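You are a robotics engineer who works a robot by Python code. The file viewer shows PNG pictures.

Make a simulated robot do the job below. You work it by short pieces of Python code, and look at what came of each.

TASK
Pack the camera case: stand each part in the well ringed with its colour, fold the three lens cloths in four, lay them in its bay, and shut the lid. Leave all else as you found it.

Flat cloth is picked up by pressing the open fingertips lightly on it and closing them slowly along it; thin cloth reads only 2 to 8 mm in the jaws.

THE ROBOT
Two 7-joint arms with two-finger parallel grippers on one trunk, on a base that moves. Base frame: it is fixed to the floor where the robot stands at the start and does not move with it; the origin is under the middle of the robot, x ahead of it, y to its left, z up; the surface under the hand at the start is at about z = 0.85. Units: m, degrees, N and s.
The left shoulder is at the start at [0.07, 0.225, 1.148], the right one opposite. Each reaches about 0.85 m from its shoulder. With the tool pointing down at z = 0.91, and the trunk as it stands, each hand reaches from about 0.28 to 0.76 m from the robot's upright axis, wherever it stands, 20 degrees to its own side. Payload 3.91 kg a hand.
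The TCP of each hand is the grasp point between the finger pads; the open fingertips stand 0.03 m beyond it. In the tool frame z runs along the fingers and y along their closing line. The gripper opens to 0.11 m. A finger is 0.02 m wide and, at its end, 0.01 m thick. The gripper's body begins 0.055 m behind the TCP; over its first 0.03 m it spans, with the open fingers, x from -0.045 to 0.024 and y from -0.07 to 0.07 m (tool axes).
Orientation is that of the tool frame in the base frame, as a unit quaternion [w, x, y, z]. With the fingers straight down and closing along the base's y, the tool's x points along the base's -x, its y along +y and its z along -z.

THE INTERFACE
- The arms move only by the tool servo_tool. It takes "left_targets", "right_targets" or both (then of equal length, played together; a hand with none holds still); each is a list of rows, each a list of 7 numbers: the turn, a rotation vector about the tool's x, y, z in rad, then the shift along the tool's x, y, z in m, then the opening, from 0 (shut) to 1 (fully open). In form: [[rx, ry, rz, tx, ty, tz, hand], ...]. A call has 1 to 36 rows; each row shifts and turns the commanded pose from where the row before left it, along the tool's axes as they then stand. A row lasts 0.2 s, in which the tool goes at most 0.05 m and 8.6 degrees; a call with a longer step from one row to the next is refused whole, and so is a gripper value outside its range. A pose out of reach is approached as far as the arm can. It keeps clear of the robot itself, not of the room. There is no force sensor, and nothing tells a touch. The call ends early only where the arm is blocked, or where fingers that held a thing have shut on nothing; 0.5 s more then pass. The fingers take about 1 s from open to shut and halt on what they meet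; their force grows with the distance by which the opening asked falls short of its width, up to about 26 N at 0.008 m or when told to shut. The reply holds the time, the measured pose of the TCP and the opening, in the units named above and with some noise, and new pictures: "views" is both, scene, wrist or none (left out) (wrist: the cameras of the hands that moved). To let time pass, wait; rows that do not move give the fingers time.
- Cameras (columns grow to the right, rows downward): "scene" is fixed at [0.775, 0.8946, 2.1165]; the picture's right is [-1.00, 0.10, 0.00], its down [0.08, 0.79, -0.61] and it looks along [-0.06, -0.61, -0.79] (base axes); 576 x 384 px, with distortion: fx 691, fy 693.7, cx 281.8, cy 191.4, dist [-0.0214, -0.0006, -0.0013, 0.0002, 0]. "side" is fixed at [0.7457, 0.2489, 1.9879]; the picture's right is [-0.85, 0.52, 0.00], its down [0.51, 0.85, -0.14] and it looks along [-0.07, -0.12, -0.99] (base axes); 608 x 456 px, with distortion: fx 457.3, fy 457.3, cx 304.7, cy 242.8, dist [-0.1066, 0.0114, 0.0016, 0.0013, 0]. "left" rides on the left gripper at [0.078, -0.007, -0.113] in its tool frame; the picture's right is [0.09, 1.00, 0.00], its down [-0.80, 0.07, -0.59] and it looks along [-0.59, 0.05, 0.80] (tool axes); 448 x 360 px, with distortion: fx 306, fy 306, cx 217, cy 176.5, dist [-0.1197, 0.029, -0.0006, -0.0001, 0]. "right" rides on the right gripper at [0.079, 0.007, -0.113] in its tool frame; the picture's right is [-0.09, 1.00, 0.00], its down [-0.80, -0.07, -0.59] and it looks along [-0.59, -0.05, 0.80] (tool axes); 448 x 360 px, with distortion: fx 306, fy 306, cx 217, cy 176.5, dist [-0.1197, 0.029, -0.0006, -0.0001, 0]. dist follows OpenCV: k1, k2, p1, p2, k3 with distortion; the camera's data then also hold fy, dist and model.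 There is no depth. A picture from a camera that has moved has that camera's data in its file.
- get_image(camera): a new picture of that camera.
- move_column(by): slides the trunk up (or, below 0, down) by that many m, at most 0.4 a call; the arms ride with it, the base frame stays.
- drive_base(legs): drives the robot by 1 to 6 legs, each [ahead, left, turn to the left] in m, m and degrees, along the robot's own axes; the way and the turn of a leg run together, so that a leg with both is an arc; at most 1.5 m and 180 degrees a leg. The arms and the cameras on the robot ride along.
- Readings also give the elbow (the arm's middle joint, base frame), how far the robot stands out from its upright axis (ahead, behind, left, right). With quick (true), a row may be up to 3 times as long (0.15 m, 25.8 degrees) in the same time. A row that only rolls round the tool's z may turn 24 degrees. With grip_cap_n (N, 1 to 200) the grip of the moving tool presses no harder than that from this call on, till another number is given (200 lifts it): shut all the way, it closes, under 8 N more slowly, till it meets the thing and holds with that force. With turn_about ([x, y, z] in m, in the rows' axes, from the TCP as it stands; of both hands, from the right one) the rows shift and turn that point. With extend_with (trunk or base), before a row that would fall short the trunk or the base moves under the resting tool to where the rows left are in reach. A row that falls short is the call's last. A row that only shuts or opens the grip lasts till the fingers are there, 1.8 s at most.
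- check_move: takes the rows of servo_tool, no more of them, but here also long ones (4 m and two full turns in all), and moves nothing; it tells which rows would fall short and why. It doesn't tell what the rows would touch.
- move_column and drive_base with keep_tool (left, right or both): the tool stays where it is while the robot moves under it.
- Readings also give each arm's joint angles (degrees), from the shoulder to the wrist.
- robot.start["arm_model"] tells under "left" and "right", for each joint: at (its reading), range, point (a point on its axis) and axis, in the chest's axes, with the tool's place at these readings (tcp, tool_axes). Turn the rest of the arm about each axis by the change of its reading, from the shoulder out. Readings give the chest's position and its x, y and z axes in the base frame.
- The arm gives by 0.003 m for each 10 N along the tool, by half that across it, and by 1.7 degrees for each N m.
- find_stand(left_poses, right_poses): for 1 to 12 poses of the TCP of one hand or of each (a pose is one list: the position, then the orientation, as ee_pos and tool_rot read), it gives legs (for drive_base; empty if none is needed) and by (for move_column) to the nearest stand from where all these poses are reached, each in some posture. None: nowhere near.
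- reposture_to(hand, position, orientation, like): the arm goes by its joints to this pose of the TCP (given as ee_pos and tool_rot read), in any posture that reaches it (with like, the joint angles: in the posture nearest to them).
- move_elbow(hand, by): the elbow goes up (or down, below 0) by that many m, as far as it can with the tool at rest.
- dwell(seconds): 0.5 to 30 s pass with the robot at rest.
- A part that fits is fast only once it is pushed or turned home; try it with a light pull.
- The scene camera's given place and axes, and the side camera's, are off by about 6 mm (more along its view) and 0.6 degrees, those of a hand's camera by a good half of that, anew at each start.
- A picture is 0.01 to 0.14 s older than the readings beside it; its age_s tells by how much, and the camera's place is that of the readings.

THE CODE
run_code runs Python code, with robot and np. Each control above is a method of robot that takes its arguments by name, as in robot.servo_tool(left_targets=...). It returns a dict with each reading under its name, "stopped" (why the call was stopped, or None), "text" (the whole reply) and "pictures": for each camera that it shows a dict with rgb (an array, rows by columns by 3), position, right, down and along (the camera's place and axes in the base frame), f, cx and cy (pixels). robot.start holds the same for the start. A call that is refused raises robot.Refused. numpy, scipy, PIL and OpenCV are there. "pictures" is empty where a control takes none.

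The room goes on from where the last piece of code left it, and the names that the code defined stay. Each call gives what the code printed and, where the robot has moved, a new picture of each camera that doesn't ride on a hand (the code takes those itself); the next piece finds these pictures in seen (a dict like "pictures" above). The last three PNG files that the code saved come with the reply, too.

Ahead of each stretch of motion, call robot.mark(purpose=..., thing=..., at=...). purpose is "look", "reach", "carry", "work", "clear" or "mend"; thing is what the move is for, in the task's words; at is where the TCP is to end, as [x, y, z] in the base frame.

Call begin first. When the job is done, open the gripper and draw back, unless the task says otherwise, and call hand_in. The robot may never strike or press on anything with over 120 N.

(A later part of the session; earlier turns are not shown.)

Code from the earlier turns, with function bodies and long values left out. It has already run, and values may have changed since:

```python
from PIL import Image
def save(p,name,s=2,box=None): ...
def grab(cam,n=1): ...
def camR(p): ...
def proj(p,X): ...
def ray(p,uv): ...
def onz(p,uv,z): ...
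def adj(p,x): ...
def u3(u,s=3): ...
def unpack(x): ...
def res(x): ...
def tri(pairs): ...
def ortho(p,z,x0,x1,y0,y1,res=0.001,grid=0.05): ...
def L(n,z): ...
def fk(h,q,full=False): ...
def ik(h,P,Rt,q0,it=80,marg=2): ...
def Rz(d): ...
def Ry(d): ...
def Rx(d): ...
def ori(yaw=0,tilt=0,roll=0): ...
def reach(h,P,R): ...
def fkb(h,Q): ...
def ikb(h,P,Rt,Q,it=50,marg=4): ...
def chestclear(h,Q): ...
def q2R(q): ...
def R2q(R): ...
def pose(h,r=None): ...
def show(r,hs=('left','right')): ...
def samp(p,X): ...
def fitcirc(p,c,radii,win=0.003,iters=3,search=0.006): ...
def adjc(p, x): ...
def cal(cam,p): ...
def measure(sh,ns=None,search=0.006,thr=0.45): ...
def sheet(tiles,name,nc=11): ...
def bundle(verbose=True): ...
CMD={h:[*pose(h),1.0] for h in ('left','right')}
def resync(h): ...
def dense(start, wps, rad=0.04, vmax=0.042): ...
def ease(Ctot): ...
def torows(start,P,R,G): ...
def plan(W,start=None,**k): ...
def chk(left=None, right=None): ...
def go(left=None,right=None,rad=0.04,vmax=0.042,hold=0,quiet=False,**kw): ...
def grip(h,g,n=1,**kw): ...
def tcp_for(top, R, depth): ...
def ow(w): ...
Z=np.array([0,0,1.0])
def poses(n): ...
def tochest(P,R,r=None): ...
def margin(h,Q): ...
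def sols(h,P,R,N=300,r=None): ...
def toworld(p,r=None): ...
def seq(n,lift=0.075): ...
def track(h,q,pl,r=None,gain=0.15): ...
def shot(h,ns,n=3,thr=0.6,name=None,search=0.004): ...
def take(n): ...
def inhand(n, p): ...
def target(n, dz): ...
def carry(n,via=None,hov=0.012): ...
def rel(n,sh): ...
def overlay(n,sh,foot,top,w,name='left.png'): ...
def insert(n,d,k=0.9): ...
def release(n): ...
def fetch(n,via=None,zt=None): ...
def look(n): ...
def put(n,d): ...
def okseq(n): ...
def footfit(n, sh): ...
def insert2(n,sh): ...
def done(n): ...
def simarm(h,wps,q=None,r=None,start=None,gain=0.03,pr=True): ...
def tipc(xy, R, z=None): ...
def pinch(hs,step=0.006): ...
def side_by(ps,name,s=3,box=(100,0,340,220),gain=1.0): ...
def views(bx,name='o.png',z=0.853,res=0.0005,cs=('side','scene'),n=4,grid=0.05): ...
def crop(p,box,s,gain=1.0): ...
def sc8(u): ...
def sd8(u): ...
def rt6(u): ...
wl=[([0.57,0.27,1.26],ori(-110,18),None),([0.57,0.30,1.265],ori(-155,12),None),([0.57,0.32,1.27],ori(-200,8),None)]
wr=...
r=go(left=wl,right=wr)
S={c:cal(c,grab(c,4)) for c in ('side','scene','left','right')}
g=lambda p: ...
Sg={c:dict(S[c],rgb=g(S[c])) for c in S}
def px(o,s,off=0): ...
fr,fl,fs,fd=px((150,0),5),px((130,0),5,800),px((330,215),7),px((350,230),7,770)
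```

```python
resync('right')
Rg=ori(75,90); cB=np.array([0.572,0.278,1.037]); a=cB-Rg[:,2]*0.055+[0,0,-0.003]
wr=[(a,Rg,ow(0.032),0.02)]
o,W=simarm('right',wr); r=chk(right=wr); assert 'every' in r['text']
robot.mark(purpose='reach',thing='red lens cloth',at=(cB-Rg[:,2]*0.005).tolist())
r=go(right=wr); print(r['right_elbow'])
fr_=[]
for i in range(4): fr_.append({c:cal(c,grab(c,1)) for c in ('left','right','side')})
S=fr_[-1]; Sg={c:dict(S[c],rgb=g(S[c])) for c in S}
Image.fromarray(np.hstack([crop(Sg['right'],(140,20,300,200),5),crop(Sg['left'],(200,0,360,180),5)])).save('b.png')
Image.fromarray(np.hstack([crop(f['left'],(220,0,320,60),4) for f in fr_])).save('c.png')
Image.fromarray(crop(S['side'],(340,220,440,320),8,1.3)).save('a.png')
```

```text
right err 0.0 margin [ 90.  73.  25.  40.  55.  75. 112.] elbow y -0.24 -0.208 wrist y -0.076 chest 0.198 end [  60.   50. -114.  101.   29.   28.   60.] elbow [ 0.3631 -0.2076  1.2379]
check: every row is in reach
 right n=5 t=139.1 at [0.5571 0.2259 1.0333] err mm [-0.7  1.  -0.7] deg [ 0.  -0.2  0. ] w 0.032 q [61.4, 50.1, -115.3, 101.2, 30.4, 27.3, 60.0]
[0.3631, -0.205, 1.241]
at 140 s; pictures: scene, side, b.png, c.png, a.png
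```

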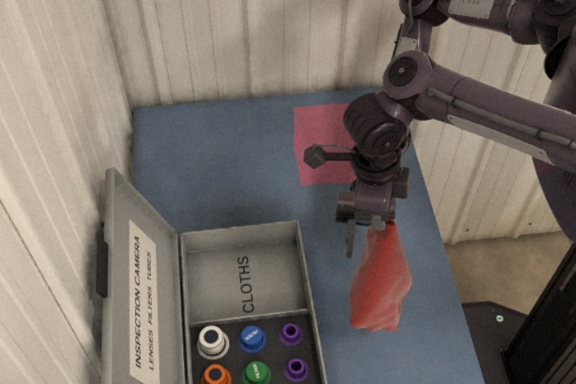

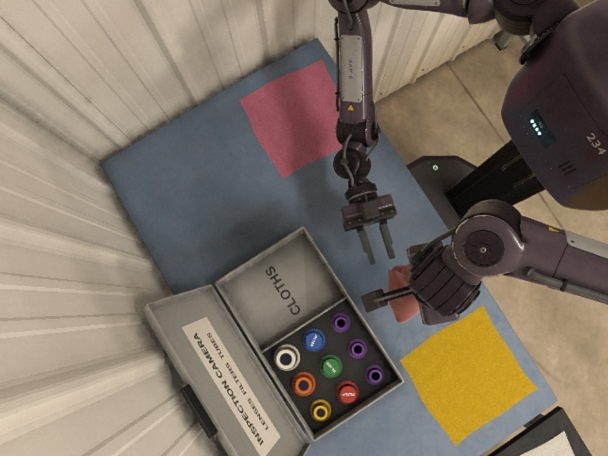

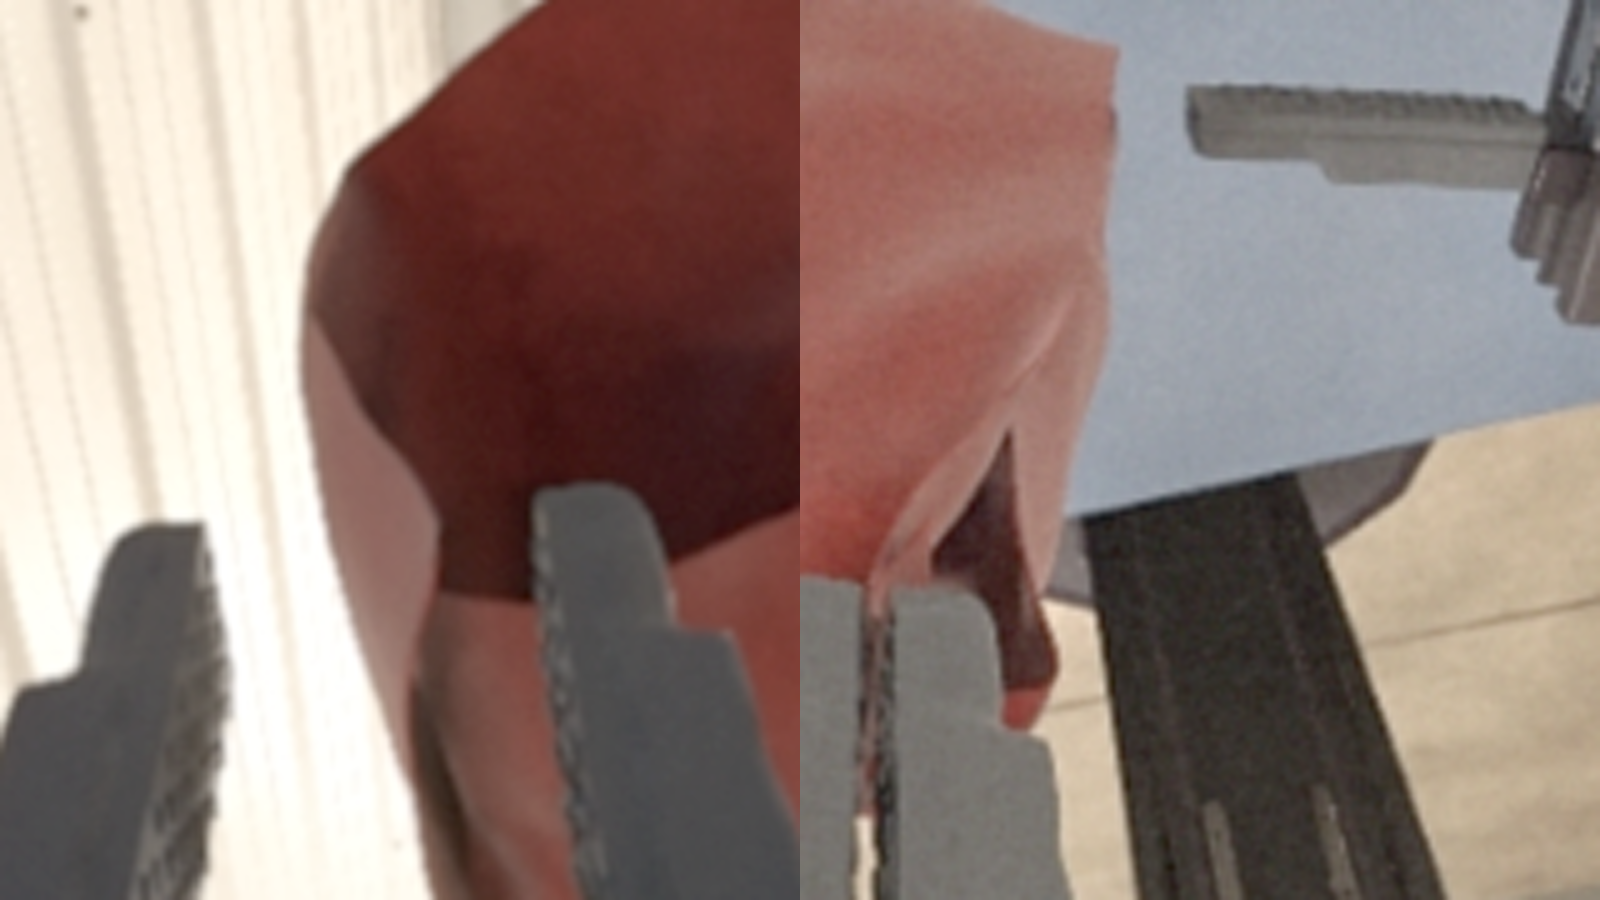

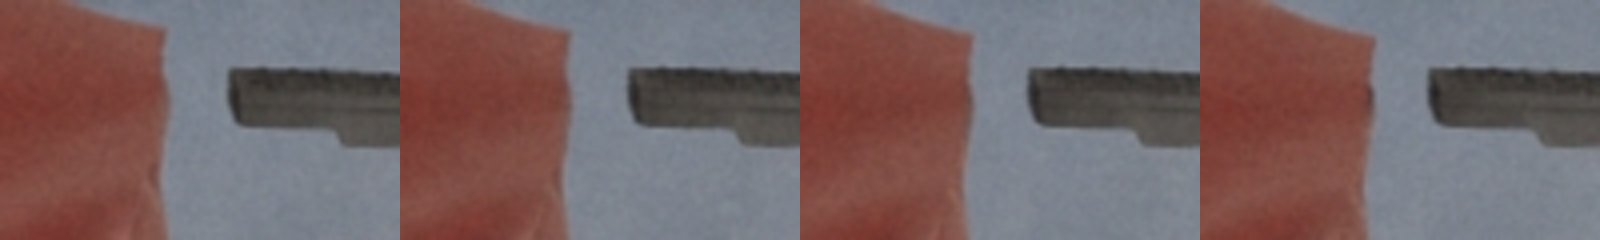

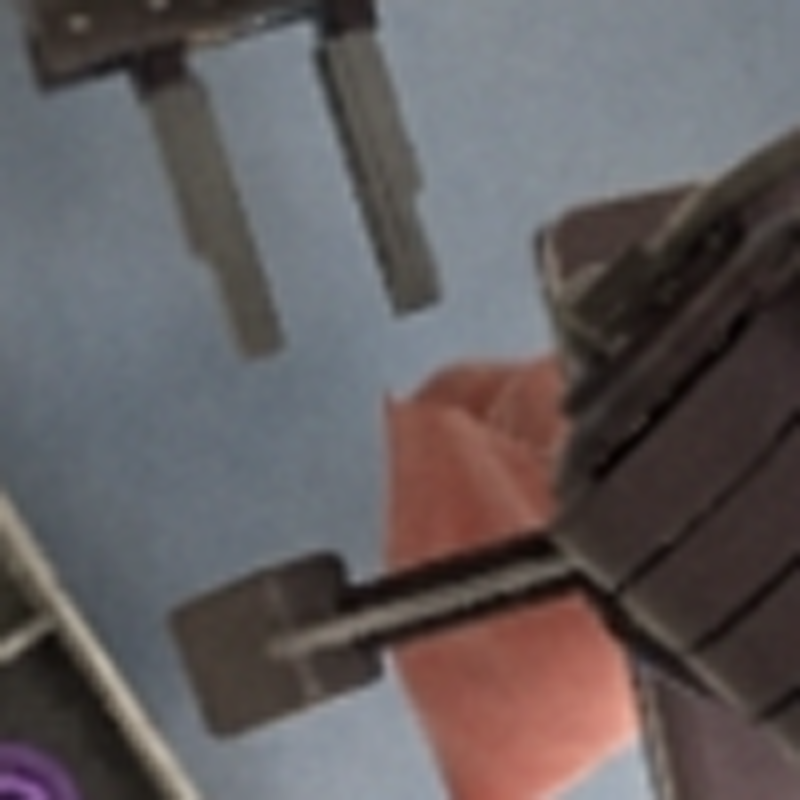

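```python
fr,fl=px((140,20),5),px((200,0),5,800)
cB,e=tri([(S['right'],fr((441,523))),(S['left'],fl((1119,46)))]); print('rB',cB,e)
def onplane(p,uv,pt,n):
    d_=ray(p,uv); return p['position']+d_*(((np.array(pt)-p['position'])@n)/(d_@n))[:,None]
print('left silhouette',onz(S['left'],[fl(u) for u in [(1112,90),(1116,120),(1113,170),(1108,250),(1050,35),(1000,12)]],1.046))
for y in (0.274,0.279,0.284): print(y,onplane(S['right'],[fr(u) for u in [(445,593),(530,602),(680,562),(795,515)]],[0,y,0],np.array([0,1.,0])).round(4).tolist())
nf=np.array([0.94,-0.35,0]); print('flap foot',onplane(S['right'],[fr(u) for u in [(441,523),(410,465),(365,415),(315,320)]],cB,nf))
P,R=pose('right'); ft=[P+R@[sx*0.01,sy*0.016,0.03] for sy in (-1,1) for sx in(1,-1)]; print(np.array(ft)); print((proj(S['right'],ft)-[140,20]+.5)*5-.5); print((proj(S['left'],ft)-[200,0]+.5)*5-.5+[800,0])
```

```text
rB [0.562  0.2728 1.0358] [array([0.8, 0.2]), array([-0. , -0.5])]
left silhouette [[0.5564 0.2762 1.046 ]
 [0.5502 0.2764 1.046 ]
 [0.5401 0.2787 1.046 ]
 [0.5232 0.2826 1.046 ]
 [0.5699 0.2864 1.046 ]
 [0.5765 0.2951 1.046 ]]
0.274 [[0.563, 0.274, 1.0455], [0.5529, 0.274, 1.046], [0.5359, 0.274, 1.0398], [0.5239, 0.274, 1.0333]]
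0.279 [[0.5643, 0.279, 1.0485], [0.554, 0.279, 1.049], [0.5364, 0.279, 1.0426], [0.5239, 0.279, 1.0359]]
0.284 [[0.5657, 0.284, 1.0514], [0.555, 0.284, 1.052], [0.5368, 0.284, 1.0453], [0.524, 0.284, 1.0384]]
flap foot [[0.5637 0.2771 1.0381]
 [0.5778 0.3152 1.0493]
 [0.6209 0.4307 1.0935]
 [0.7824 0.8647 1.234 ]]
[[0.5803 0.2507 1.0234]
 [0.5803 0.2507 1.0434]
 [0.5494 0.259  1.0233]
 [0.5494 0.259  1.0433]]
[[207.7413 507.6287]
 [236.9373 676.165 ]
 [529.691  480.8178]
 [536.518  652.9321]]
[[1204.2822  -89.5399]
 [1219.433   -67.1859]
 [1185.4044   71.0644]
 [1198.6281  100.1789]]
at 140 s; pictures: none, as the robot has not moved
```

```python
Rg=ori(63,90); dz_=Rg[:,2]; out=np.array([dz_[1],-dz_[0],0]); a=cB+dz_*(0.022-0.03)+out*0.002; a[2]=1.0368
wr=[(a-dz_*0.028,Rg,ow(0.024),0.012),(a,Rg,None,0.01)]
r=chk(right=wr); assert 'every' in r['text']
r=go(right=wr,rad=0.01)
S={c:cal(c,grab(c,1)) for c in ('left','right','side')}; Sg={c:dict(S[c],rgb=g(S[c])) for c in S}
Image.fromarray(np.hstack([crop(Sg['right'],(140,40,300,220),5),crop(Sg['left'],(200,0,360,180),5)])).save('b.png')
```

```text
check: every row is in reach
 right n=6 t=141.6 at [0.5601 0.2657 1.036 ] err mm [-0.1  1.  -0.8] deg [ 0.  -0.   0.1] w 0.0242 q [55.2, 45.3, -111.7, 105.2, 35.3, 9.9, 54.8]
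at 142 s; pictures: scene, side, b.png
```

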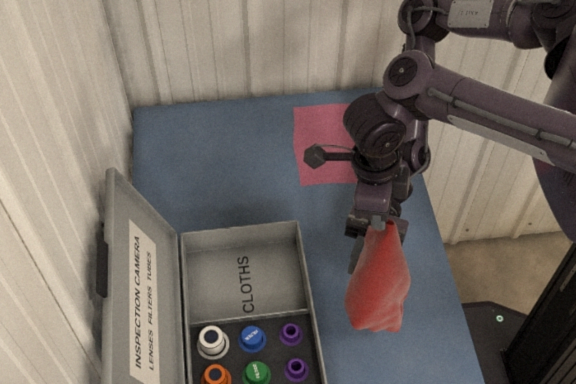

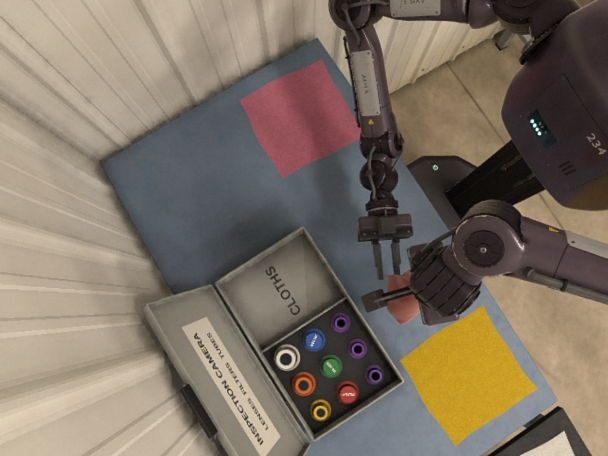

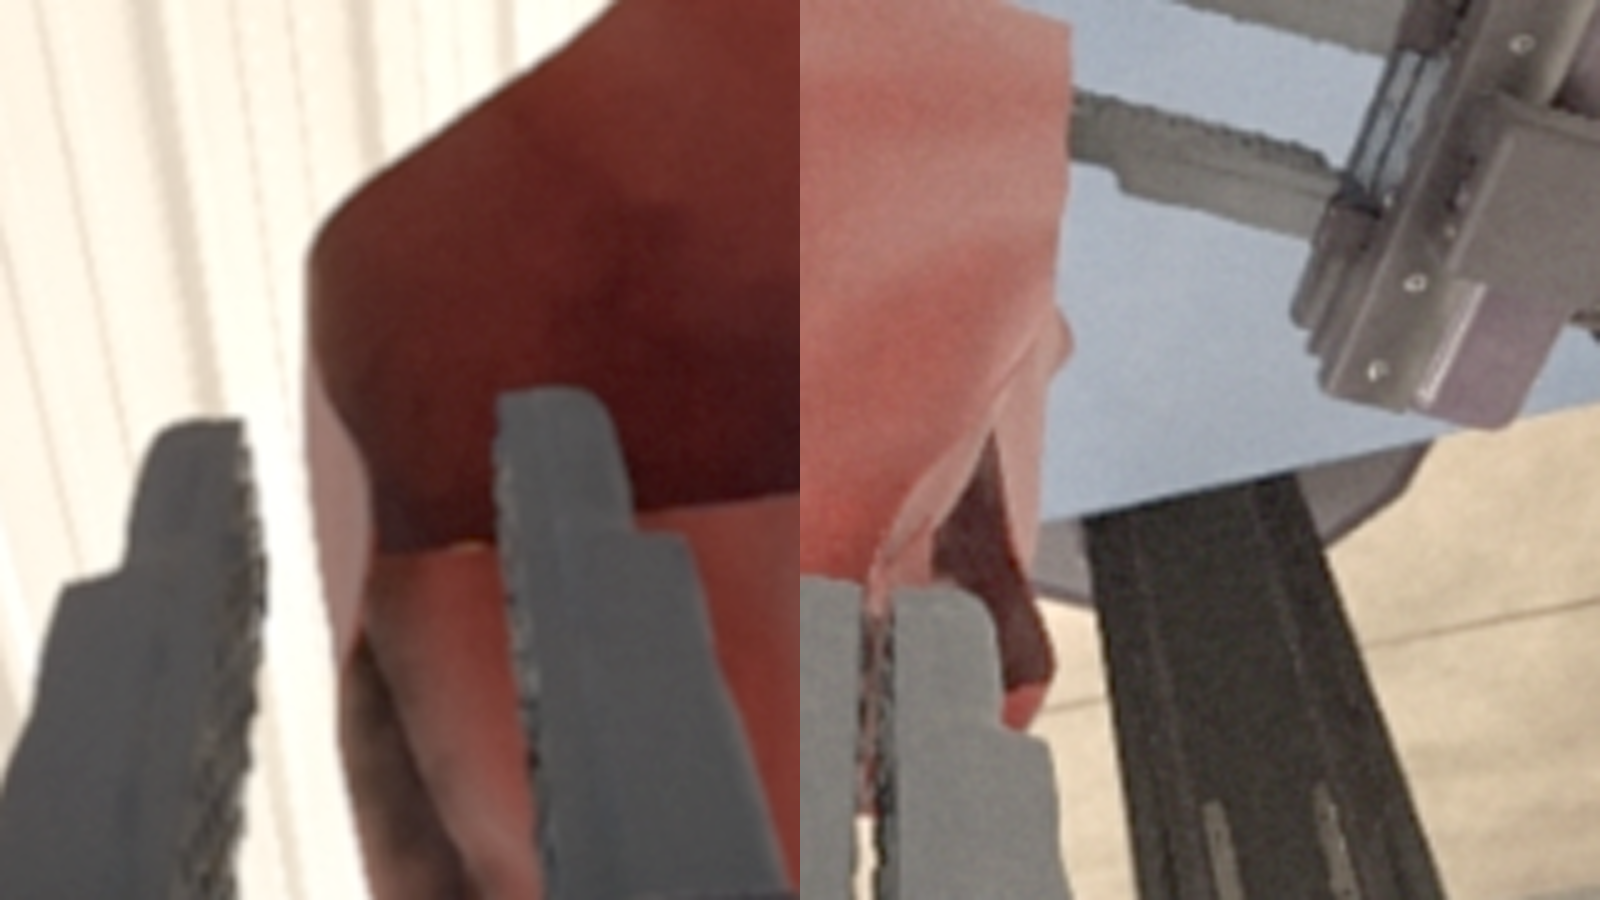

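```python
fr=px((140,40),5)
c2,e=tri([(S['right'],fr((370,490))),(S['left'],fl((1072,27)))]); P,R=pose('right'); print(c2,e,'tool',R.T@(c2-P))
S={c:cal(c,grab(c,1)) for c in ('left','right')}; Sg={c:dict(S[c],rgb=g(S[c])) for c in S}
Image.fromarray(np.hstack([crop(Sg['right'],(140,40,300,220),5),crop(Sg['left'],(200,0,360,180),5)])).save('b.png')
```

```text
[0.567  0.2812 1.0298] [array([2.3, 0.4]), array([ 0.2, -1.1])] tool [0.0062 0.0009 0.0169]
at 142 s; pictures: b.png
```

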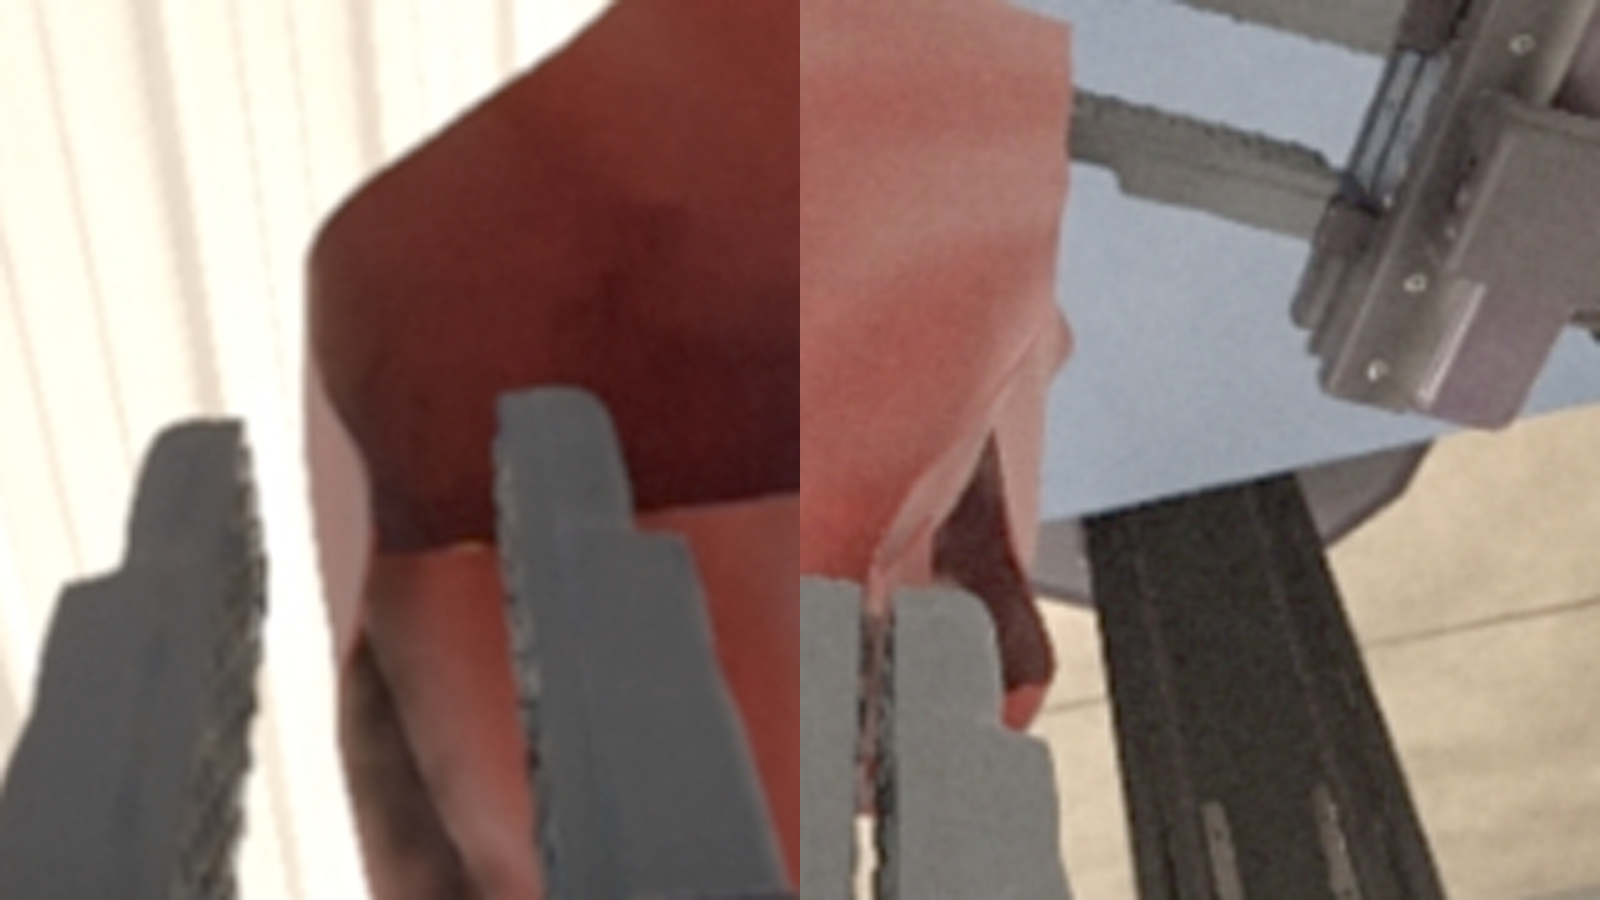

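```python
r=grip('right',0.0)
resync('left')
AL=np.array([0.01,0,0.03]); AR=np.array([-0.01,0,0.017])
aL=CMD['left'][0]+CMD['left'][1]@AL; aR=CMD['right'][0]+CMD['right'][1]@AR; v=aL-aR; L0=np.linalg.norm(v); print(aL,aR,L0)
M0=(aL+aR)/2; M1=np.array([0.565,0.24,1.15]); th0=np.arctan2(v[1],v[2]); wl=[];wr=[]
for s_ in (0.25,0.5,0.75,1.0):
    th_=th0+(np.pi/2-th0)*s_; M=M0+(M1-M0)*s_; u=np.array([v[0]/L0*(1-s_),np.sin(th_),np.cos(th_)])*(L0-0.012)/2
    Rl=ori(-200-70*s_,8-33*s_); Rr=ori(63+27*s_,90-65*s_)
    wl.append((M+u-Rl@AL,Rl,None,0.03)); wr.append((M-u-Rr@AR,Rr,None,0.03))
o,W=simarm('right',wr); o,W=simarm('left',wl); r=chk(left=wl,right=wr); assert 'every' in r['text']
robot.mark(purpose='work',thing='red lens cloth',at=wr[-1][0].tolist())
r=go(left=wl,right=wr); print(r['right_elbow'])
S={c:cal(c,grab(c,2)) for c in ('side','scene','left','right')}
side_by([S['left'],S['right']],'w.png',2,(0,0,448,360)); Image.fromarray(np.hstack([crop(S['scene'],(270,150,470,380),4,1.3),crop(S['side'],(280,140,480,370),4,1.3)])).save('a.png')
```

```text
grip right 0.0016 [0.5596 0.2657 1.036 ] None
[0.5753 0.3171 1.2386] [0.5679 0.2799 1.0468] 0.1955135490491112
right err 0.0 margin [ 56.  71.  33.  25.  25.  91. 101.] elbow y -0.247 -0.2 wrist y -0.029 chest 0.156 end [ 114.   50. -109.  114.  -59.   24.   70.] elbow [ 0.3802 -0.2058  1.4262]
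left err 0.0 margin [21. 36.  6. 25. 20. 60. 71.] elbow y 0.513 0.652 wrist y 0.297 chest 0.152 end [ 140.   42. -141.  117.  -35.   33. -101.] elbow [0.3518 0.652  1.5155]
check: every row is in reach
 left n=12 t=146.1 at [0.5656 0.3539 1.1722] err mm [ 0.6  0.4 -0.8] deg [-0.1  0.3 -0.3] w 0.0021 q [129.3, 48.4, -125.7, 116.3, -49.0, 29.9, -106.3]
 right n=12 t=146.1 at [0.5649 0.1323 1.1595] err mm [-0.1  0.3 -1.7] deg [ 0.1 -0.  -0.3] w 0.0016 q [116.8, 50.2, -112.3, 115.3, -57.1, 24.4, 71.2]
[0.373, -0.205, 1.434]
at 147 s; pictures: scene, side, w.png, a.png
```

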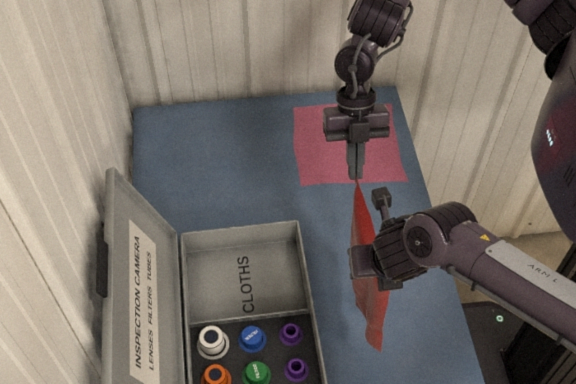

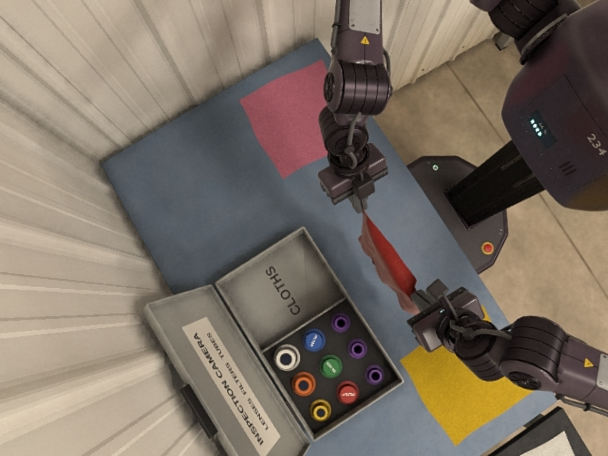

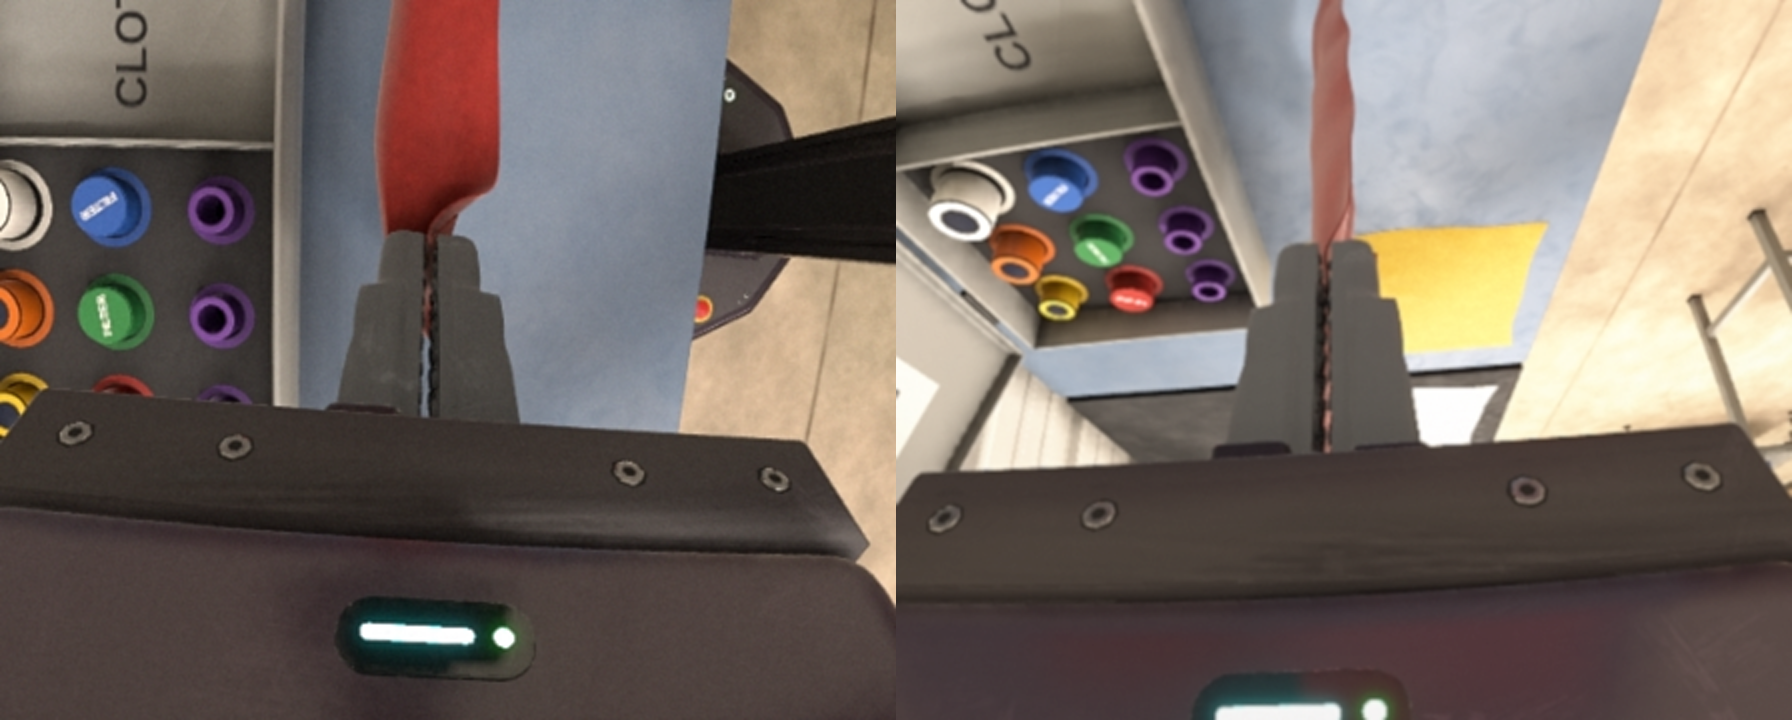

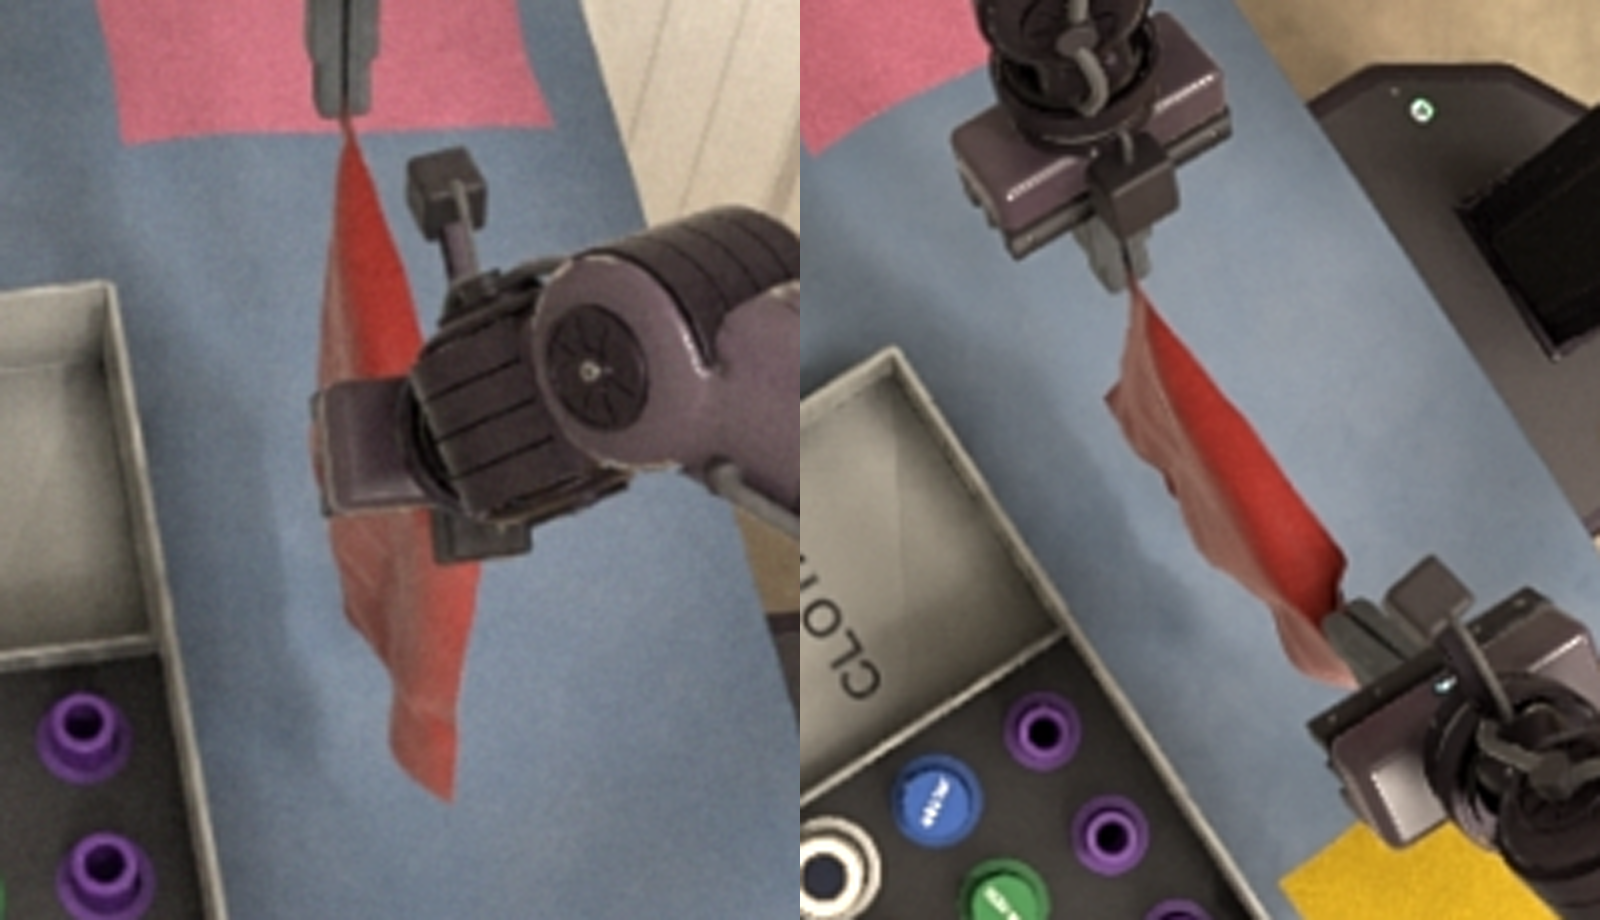

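```python
BODY=np.array([[x,y,z] for x in(-0.045,0.024) for y in(-0.07,0.07) for z in(-0.055,-0.085)]+[[0.105,y,z] for y in(-0.03,0.03) for z in(-0.09,-0.135)])
def tipsat(g): return np.array([[x,s*y,0.03] for x in(-0.01,0.01) for s in(-1,1) for y in(g*0.055,g*0.055+0.01)])
def lows(P,R,g=0): return (P+tipsat(g)@R.T)[:,2].min().round(4),(P+BODY@R.T)[:,2].min().round(4)
half=0.094; wl=[];wr=[]
for (x,z,lean,tl,tr,v_) in [(0.622,1.115,0,-25,25,0.03),(0.585,1.07,3,-25,25,0.025),(0.48,0.955,12,-20,20,0.025),(0.395,0.868,22,-15,15,0.02)]:
    Rl=Ry(-lean)@ori(-270,tl); Rr=Ry(-lean)@ori(90,tr); dzr=0.010*(1.115-z)/0.247
    wl.append((np.array([x,0.24+half,z-0.004*(1.115-z)/0.247])-Rl@AL,Rl,None,v_)); wr.append((np.array([x-0.005,0.24-half,z+dzr])-Rr@AR,Rr,None,v_))
print(lows(*wl[-1][:2]),lows(*wr[-1][:2]))
o,W=simarm('right',wr); ey=W[:,3,1].min(); o,W=simarm('left',wl); r=chk(left=wl,right=wr)
```

```text
(np.float64(0.8555), np.float64(0.9007)) (np.float64(0.8578), np.float64(0.9081))
right err 0.0 margin [ 54.  68.   7.  13.  27.  63. 103.] elbow y -0.216 -0.187 wrist y 0.023 chest 0.035 end [  73.   48. -140.  130.   -1.  -52.   33.] elbow [ 0.3859 -0.2015  1.2718]
left err 0.0 margin [43. 66.  1. 12. 36. 64. 26.] elbow y 0.655 0.682 wrist y 0.451 chest 0.038 end [  77.   46. -146.  130.    3.  -51. -146.] elbow [0.4    0.6685 1.2848]
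check: every row is in reach
at 147 s; pictures: scene, side
```

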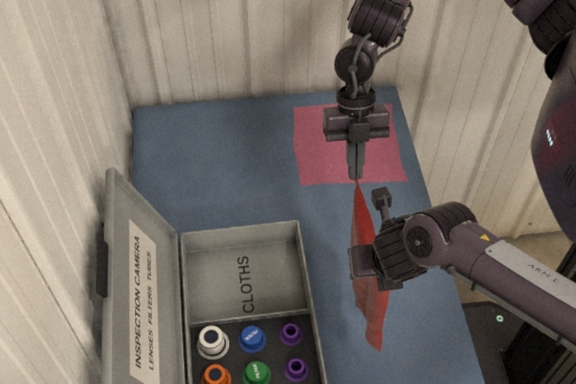

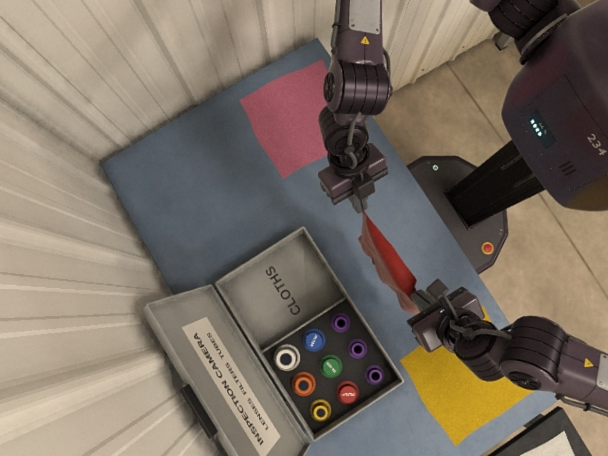

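```python
wl[-1]=(wl[-1][0]+Z*0.003,)+wl[-1][1:]; wr[-1]=(wr[-1][0]+Z*0.002,)+wr[-1][1:]
robot.mark(purpose='carry',thing='red lens cloth',at=wr[-1][0].tolist())
r=go(left=wl,right=wr,rad=0.02); print(r['right_elbow'])
BX=(0.33,0.69,0.03,0.45)
S=views(BX,n=2); side_by([grab('left',1),grab('right',1)],'w.png',2,(0,0,448,260))
```

```text
left n=18 t=151.2 at [0.3853 0.3514 0.8918] err mm [ 0.2 -0.   0.3] deg [-0.1  0.2 -0.2] w 0.0021 q [65.5, 55.0, -132.1, 130.4, -0.9, -51.3, -155.6]
 right n=18 t=151.2 at [0.3852 0.133  0.8925] err mm [ 0.4  1.1 -0.3] deg [ 0.2 -0.   0.1] w 0.0016 q [61.2, 55.7, -127.2, 130.2, -1.9, -51.9, 22.3]
[0.34, -0.225, 1.249]
at 151 s; pictures: scene, side, o.png, w.png
```

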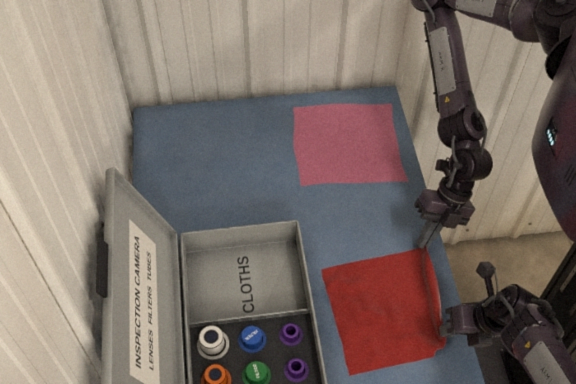

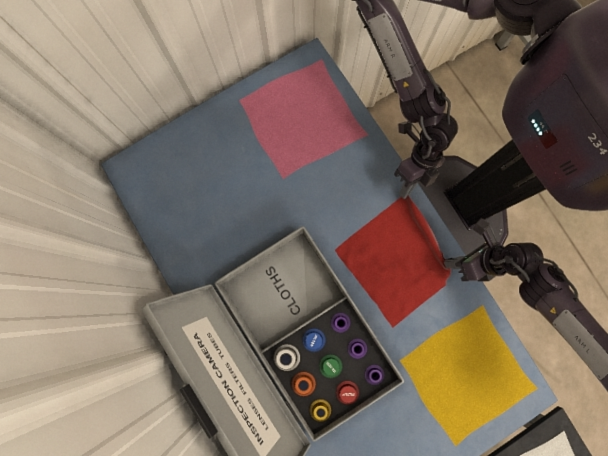

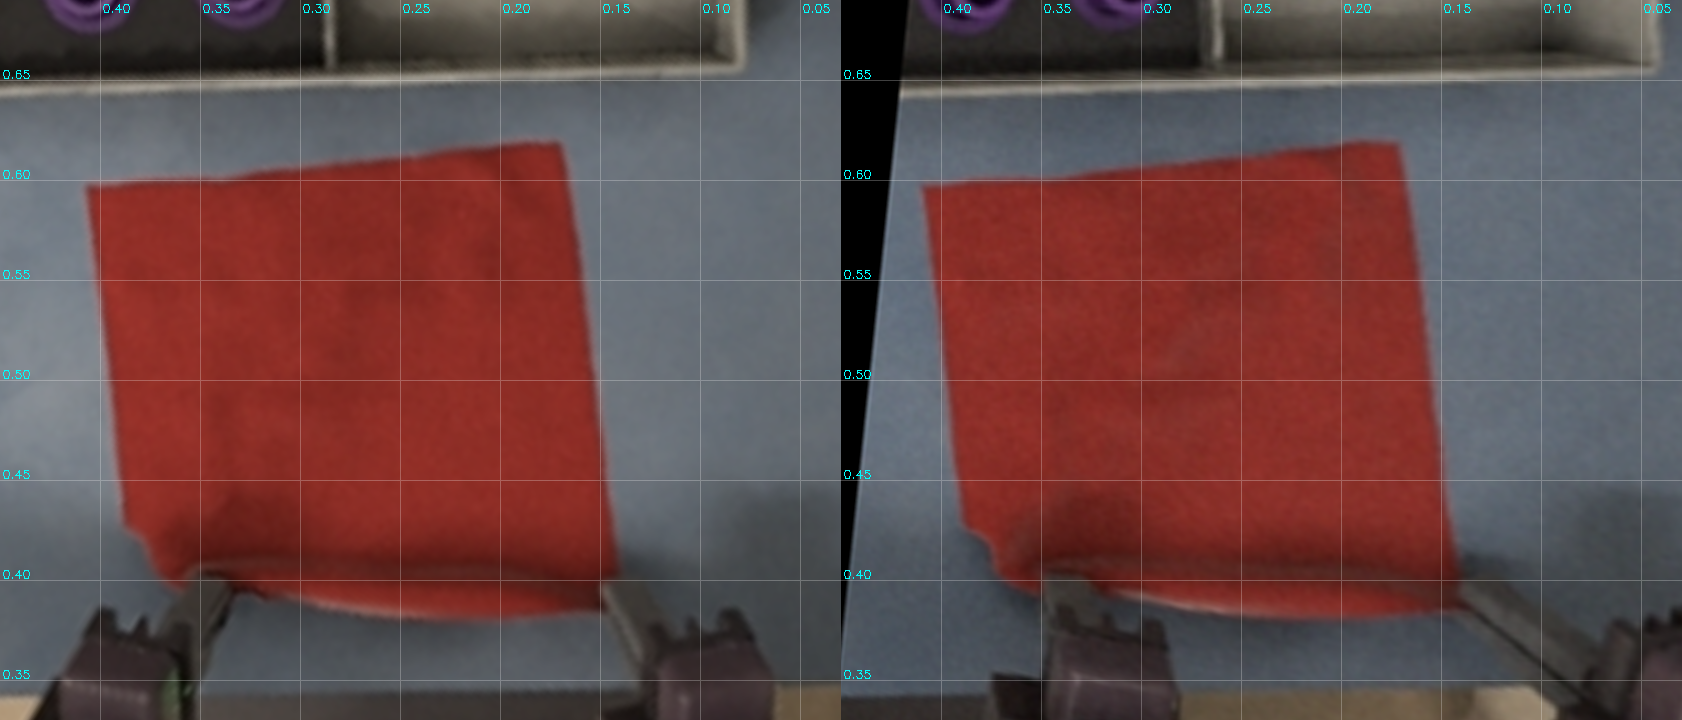

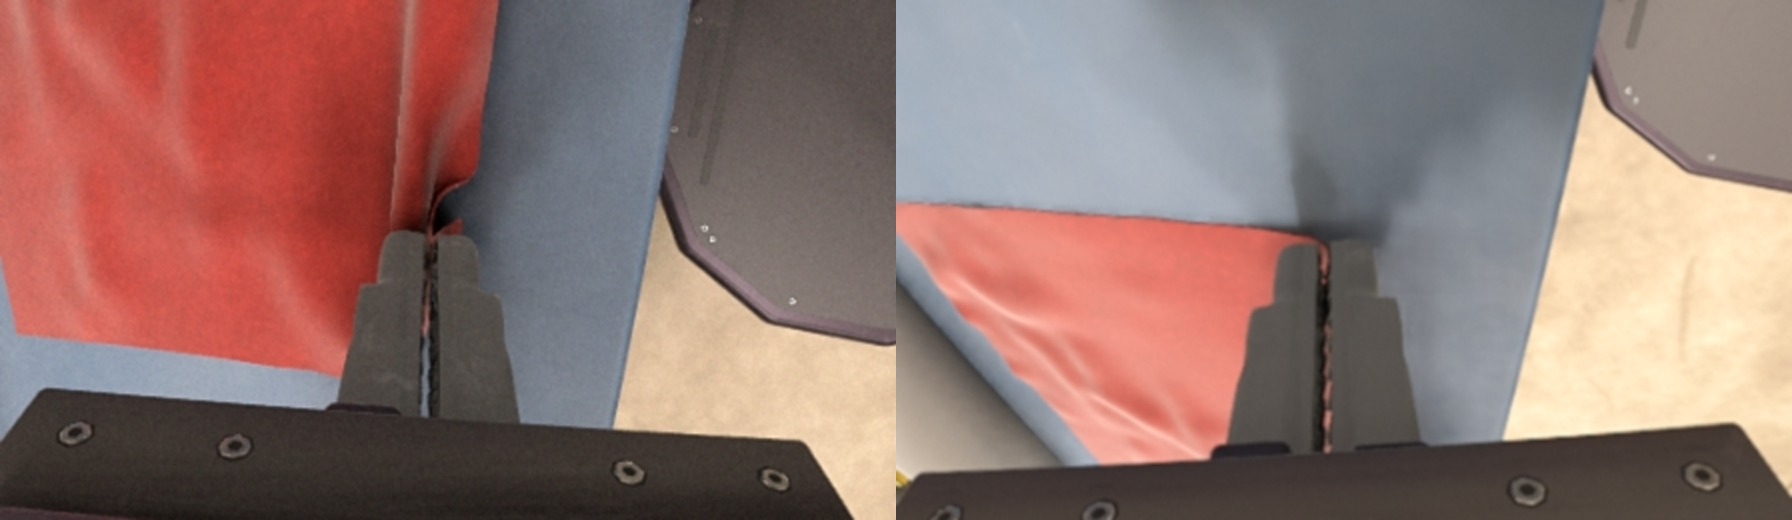

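```python
def unit(v): v=np.array(v,float); return v/np.linalg.norm(v)
def pinchposes(cL,cR,op=0.04,inset=0.004,side=0.014,yawL=90):
    cL=np.array(cL); cR=np.array(cR); e=unit(cL-cR); f=np.array([-e[1],e[0]])   # f points to the robot
    rot=np.degrees(np.arctan2(e[1],e[0]))-90
    Rl=ori(yawL+rot,0); Rr=ori(90+rot,0)
    return tipc(cL+f*(inset+op/2)-e*side,Rl),Rl,tipc(cR+f*(inset+op/2)+e*side,Rr),Rr,rot
aL,Rl,aR,Rr,rot=pinchposes([0.597,0.407],[0.618,0.170]); print(aL,aR,rot)
PL,PR=CMD['left'][0],CMD['right'][0]
robot.mark(purpose='clear',thing='red lens cloth',at=(PR+Z*0.04).tolist())
go(left=[(PL+Z*0.004,None,ow(0.03),0.002)],right=[(PR+Z*0.004,None,ow(0.03),0.002)])
p1=[grab('left',1),grab('right',1)]
wl=[(PL+[-0.005,0,0.05],None,ow(0.04),0.025),(aL+Z*0.05,Rl,None),(aL+Z*0.02,Rl,None,0.02)]; wr=[(PR+[-0.005,0,0.05],None,ow(0.04),0.025),(aR+Z*0.05,Rr,None),(aR+Z*0.02,Rr,None,0.02)]
o,W=simarm('right',wr); r=chk(left=wl,right=wr); assert 'every' in r['text']
robot.mark(purpose='reach',thing='red lens cloth',at=aR.tolist())
r=go(left=wl,right=wr,rad=0.03); print(r['right_elbow'])
S=views(BX,n=2); side_by(p1+[grab('left',1),grab('right',1)],'w.png',1.5,(70,0,380,230))
```

```text
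[0.5743 0.3909 0.8802] [0.5929 0.1818 0.8802] 5.063616853030098
 left n=4 t=152.4 at [0.3847 0.3522 0.895 ] err mm [-0.4  0.8 -0.5] deg [-0.1  0.1 -0.1] w 0.0299 q [65.7, 55.5, -132.3, 130.9, -0.6, -51.3, -156.0]
 right n=4 t=152.4 at [0.3848 0.1331 0.8961] err mm [-0.   1.2 -0.7] deg [ 0.1 -0.1  0.2] w 0.0304 q [59.4, 56.7, -125.0, 130.7, -2.4, -52.3, 21.0]
right err 0.0 margin [ 96.  40.  24.   7.   9.  61. 107.] elbow y -0.239 -0.057 wrist y 0.018 chest 0.011 end [ 72.  17. -99.  76. -72. -13.  53.] elbow [ 0.4635 -0.057   1.2539]
check: every row is in reach
 left n=10 t=154.9 at [0.5746 0.3911 0.8997] err mm [ 0.3  0.2 -0.5] deg [-0.2 -0.  -0.1] w 0.0398 q [77.7, 34.2, -108.0, 91.3, -65.0, -10.9, -118.6]
 right n=10 t=154.9 at [0.5927 0.1831 0.9003] err mm [-0.2  1.3  0.1] deg [0.2 0.  0. ] w 0.0405 q [74.4, 17.3, -102.6, 78.2, -69.9, -11.2, 55.2]
[0.467, -0.057, 1.265]
at 155 s; pictures: scene, side, o.png, w.png
```

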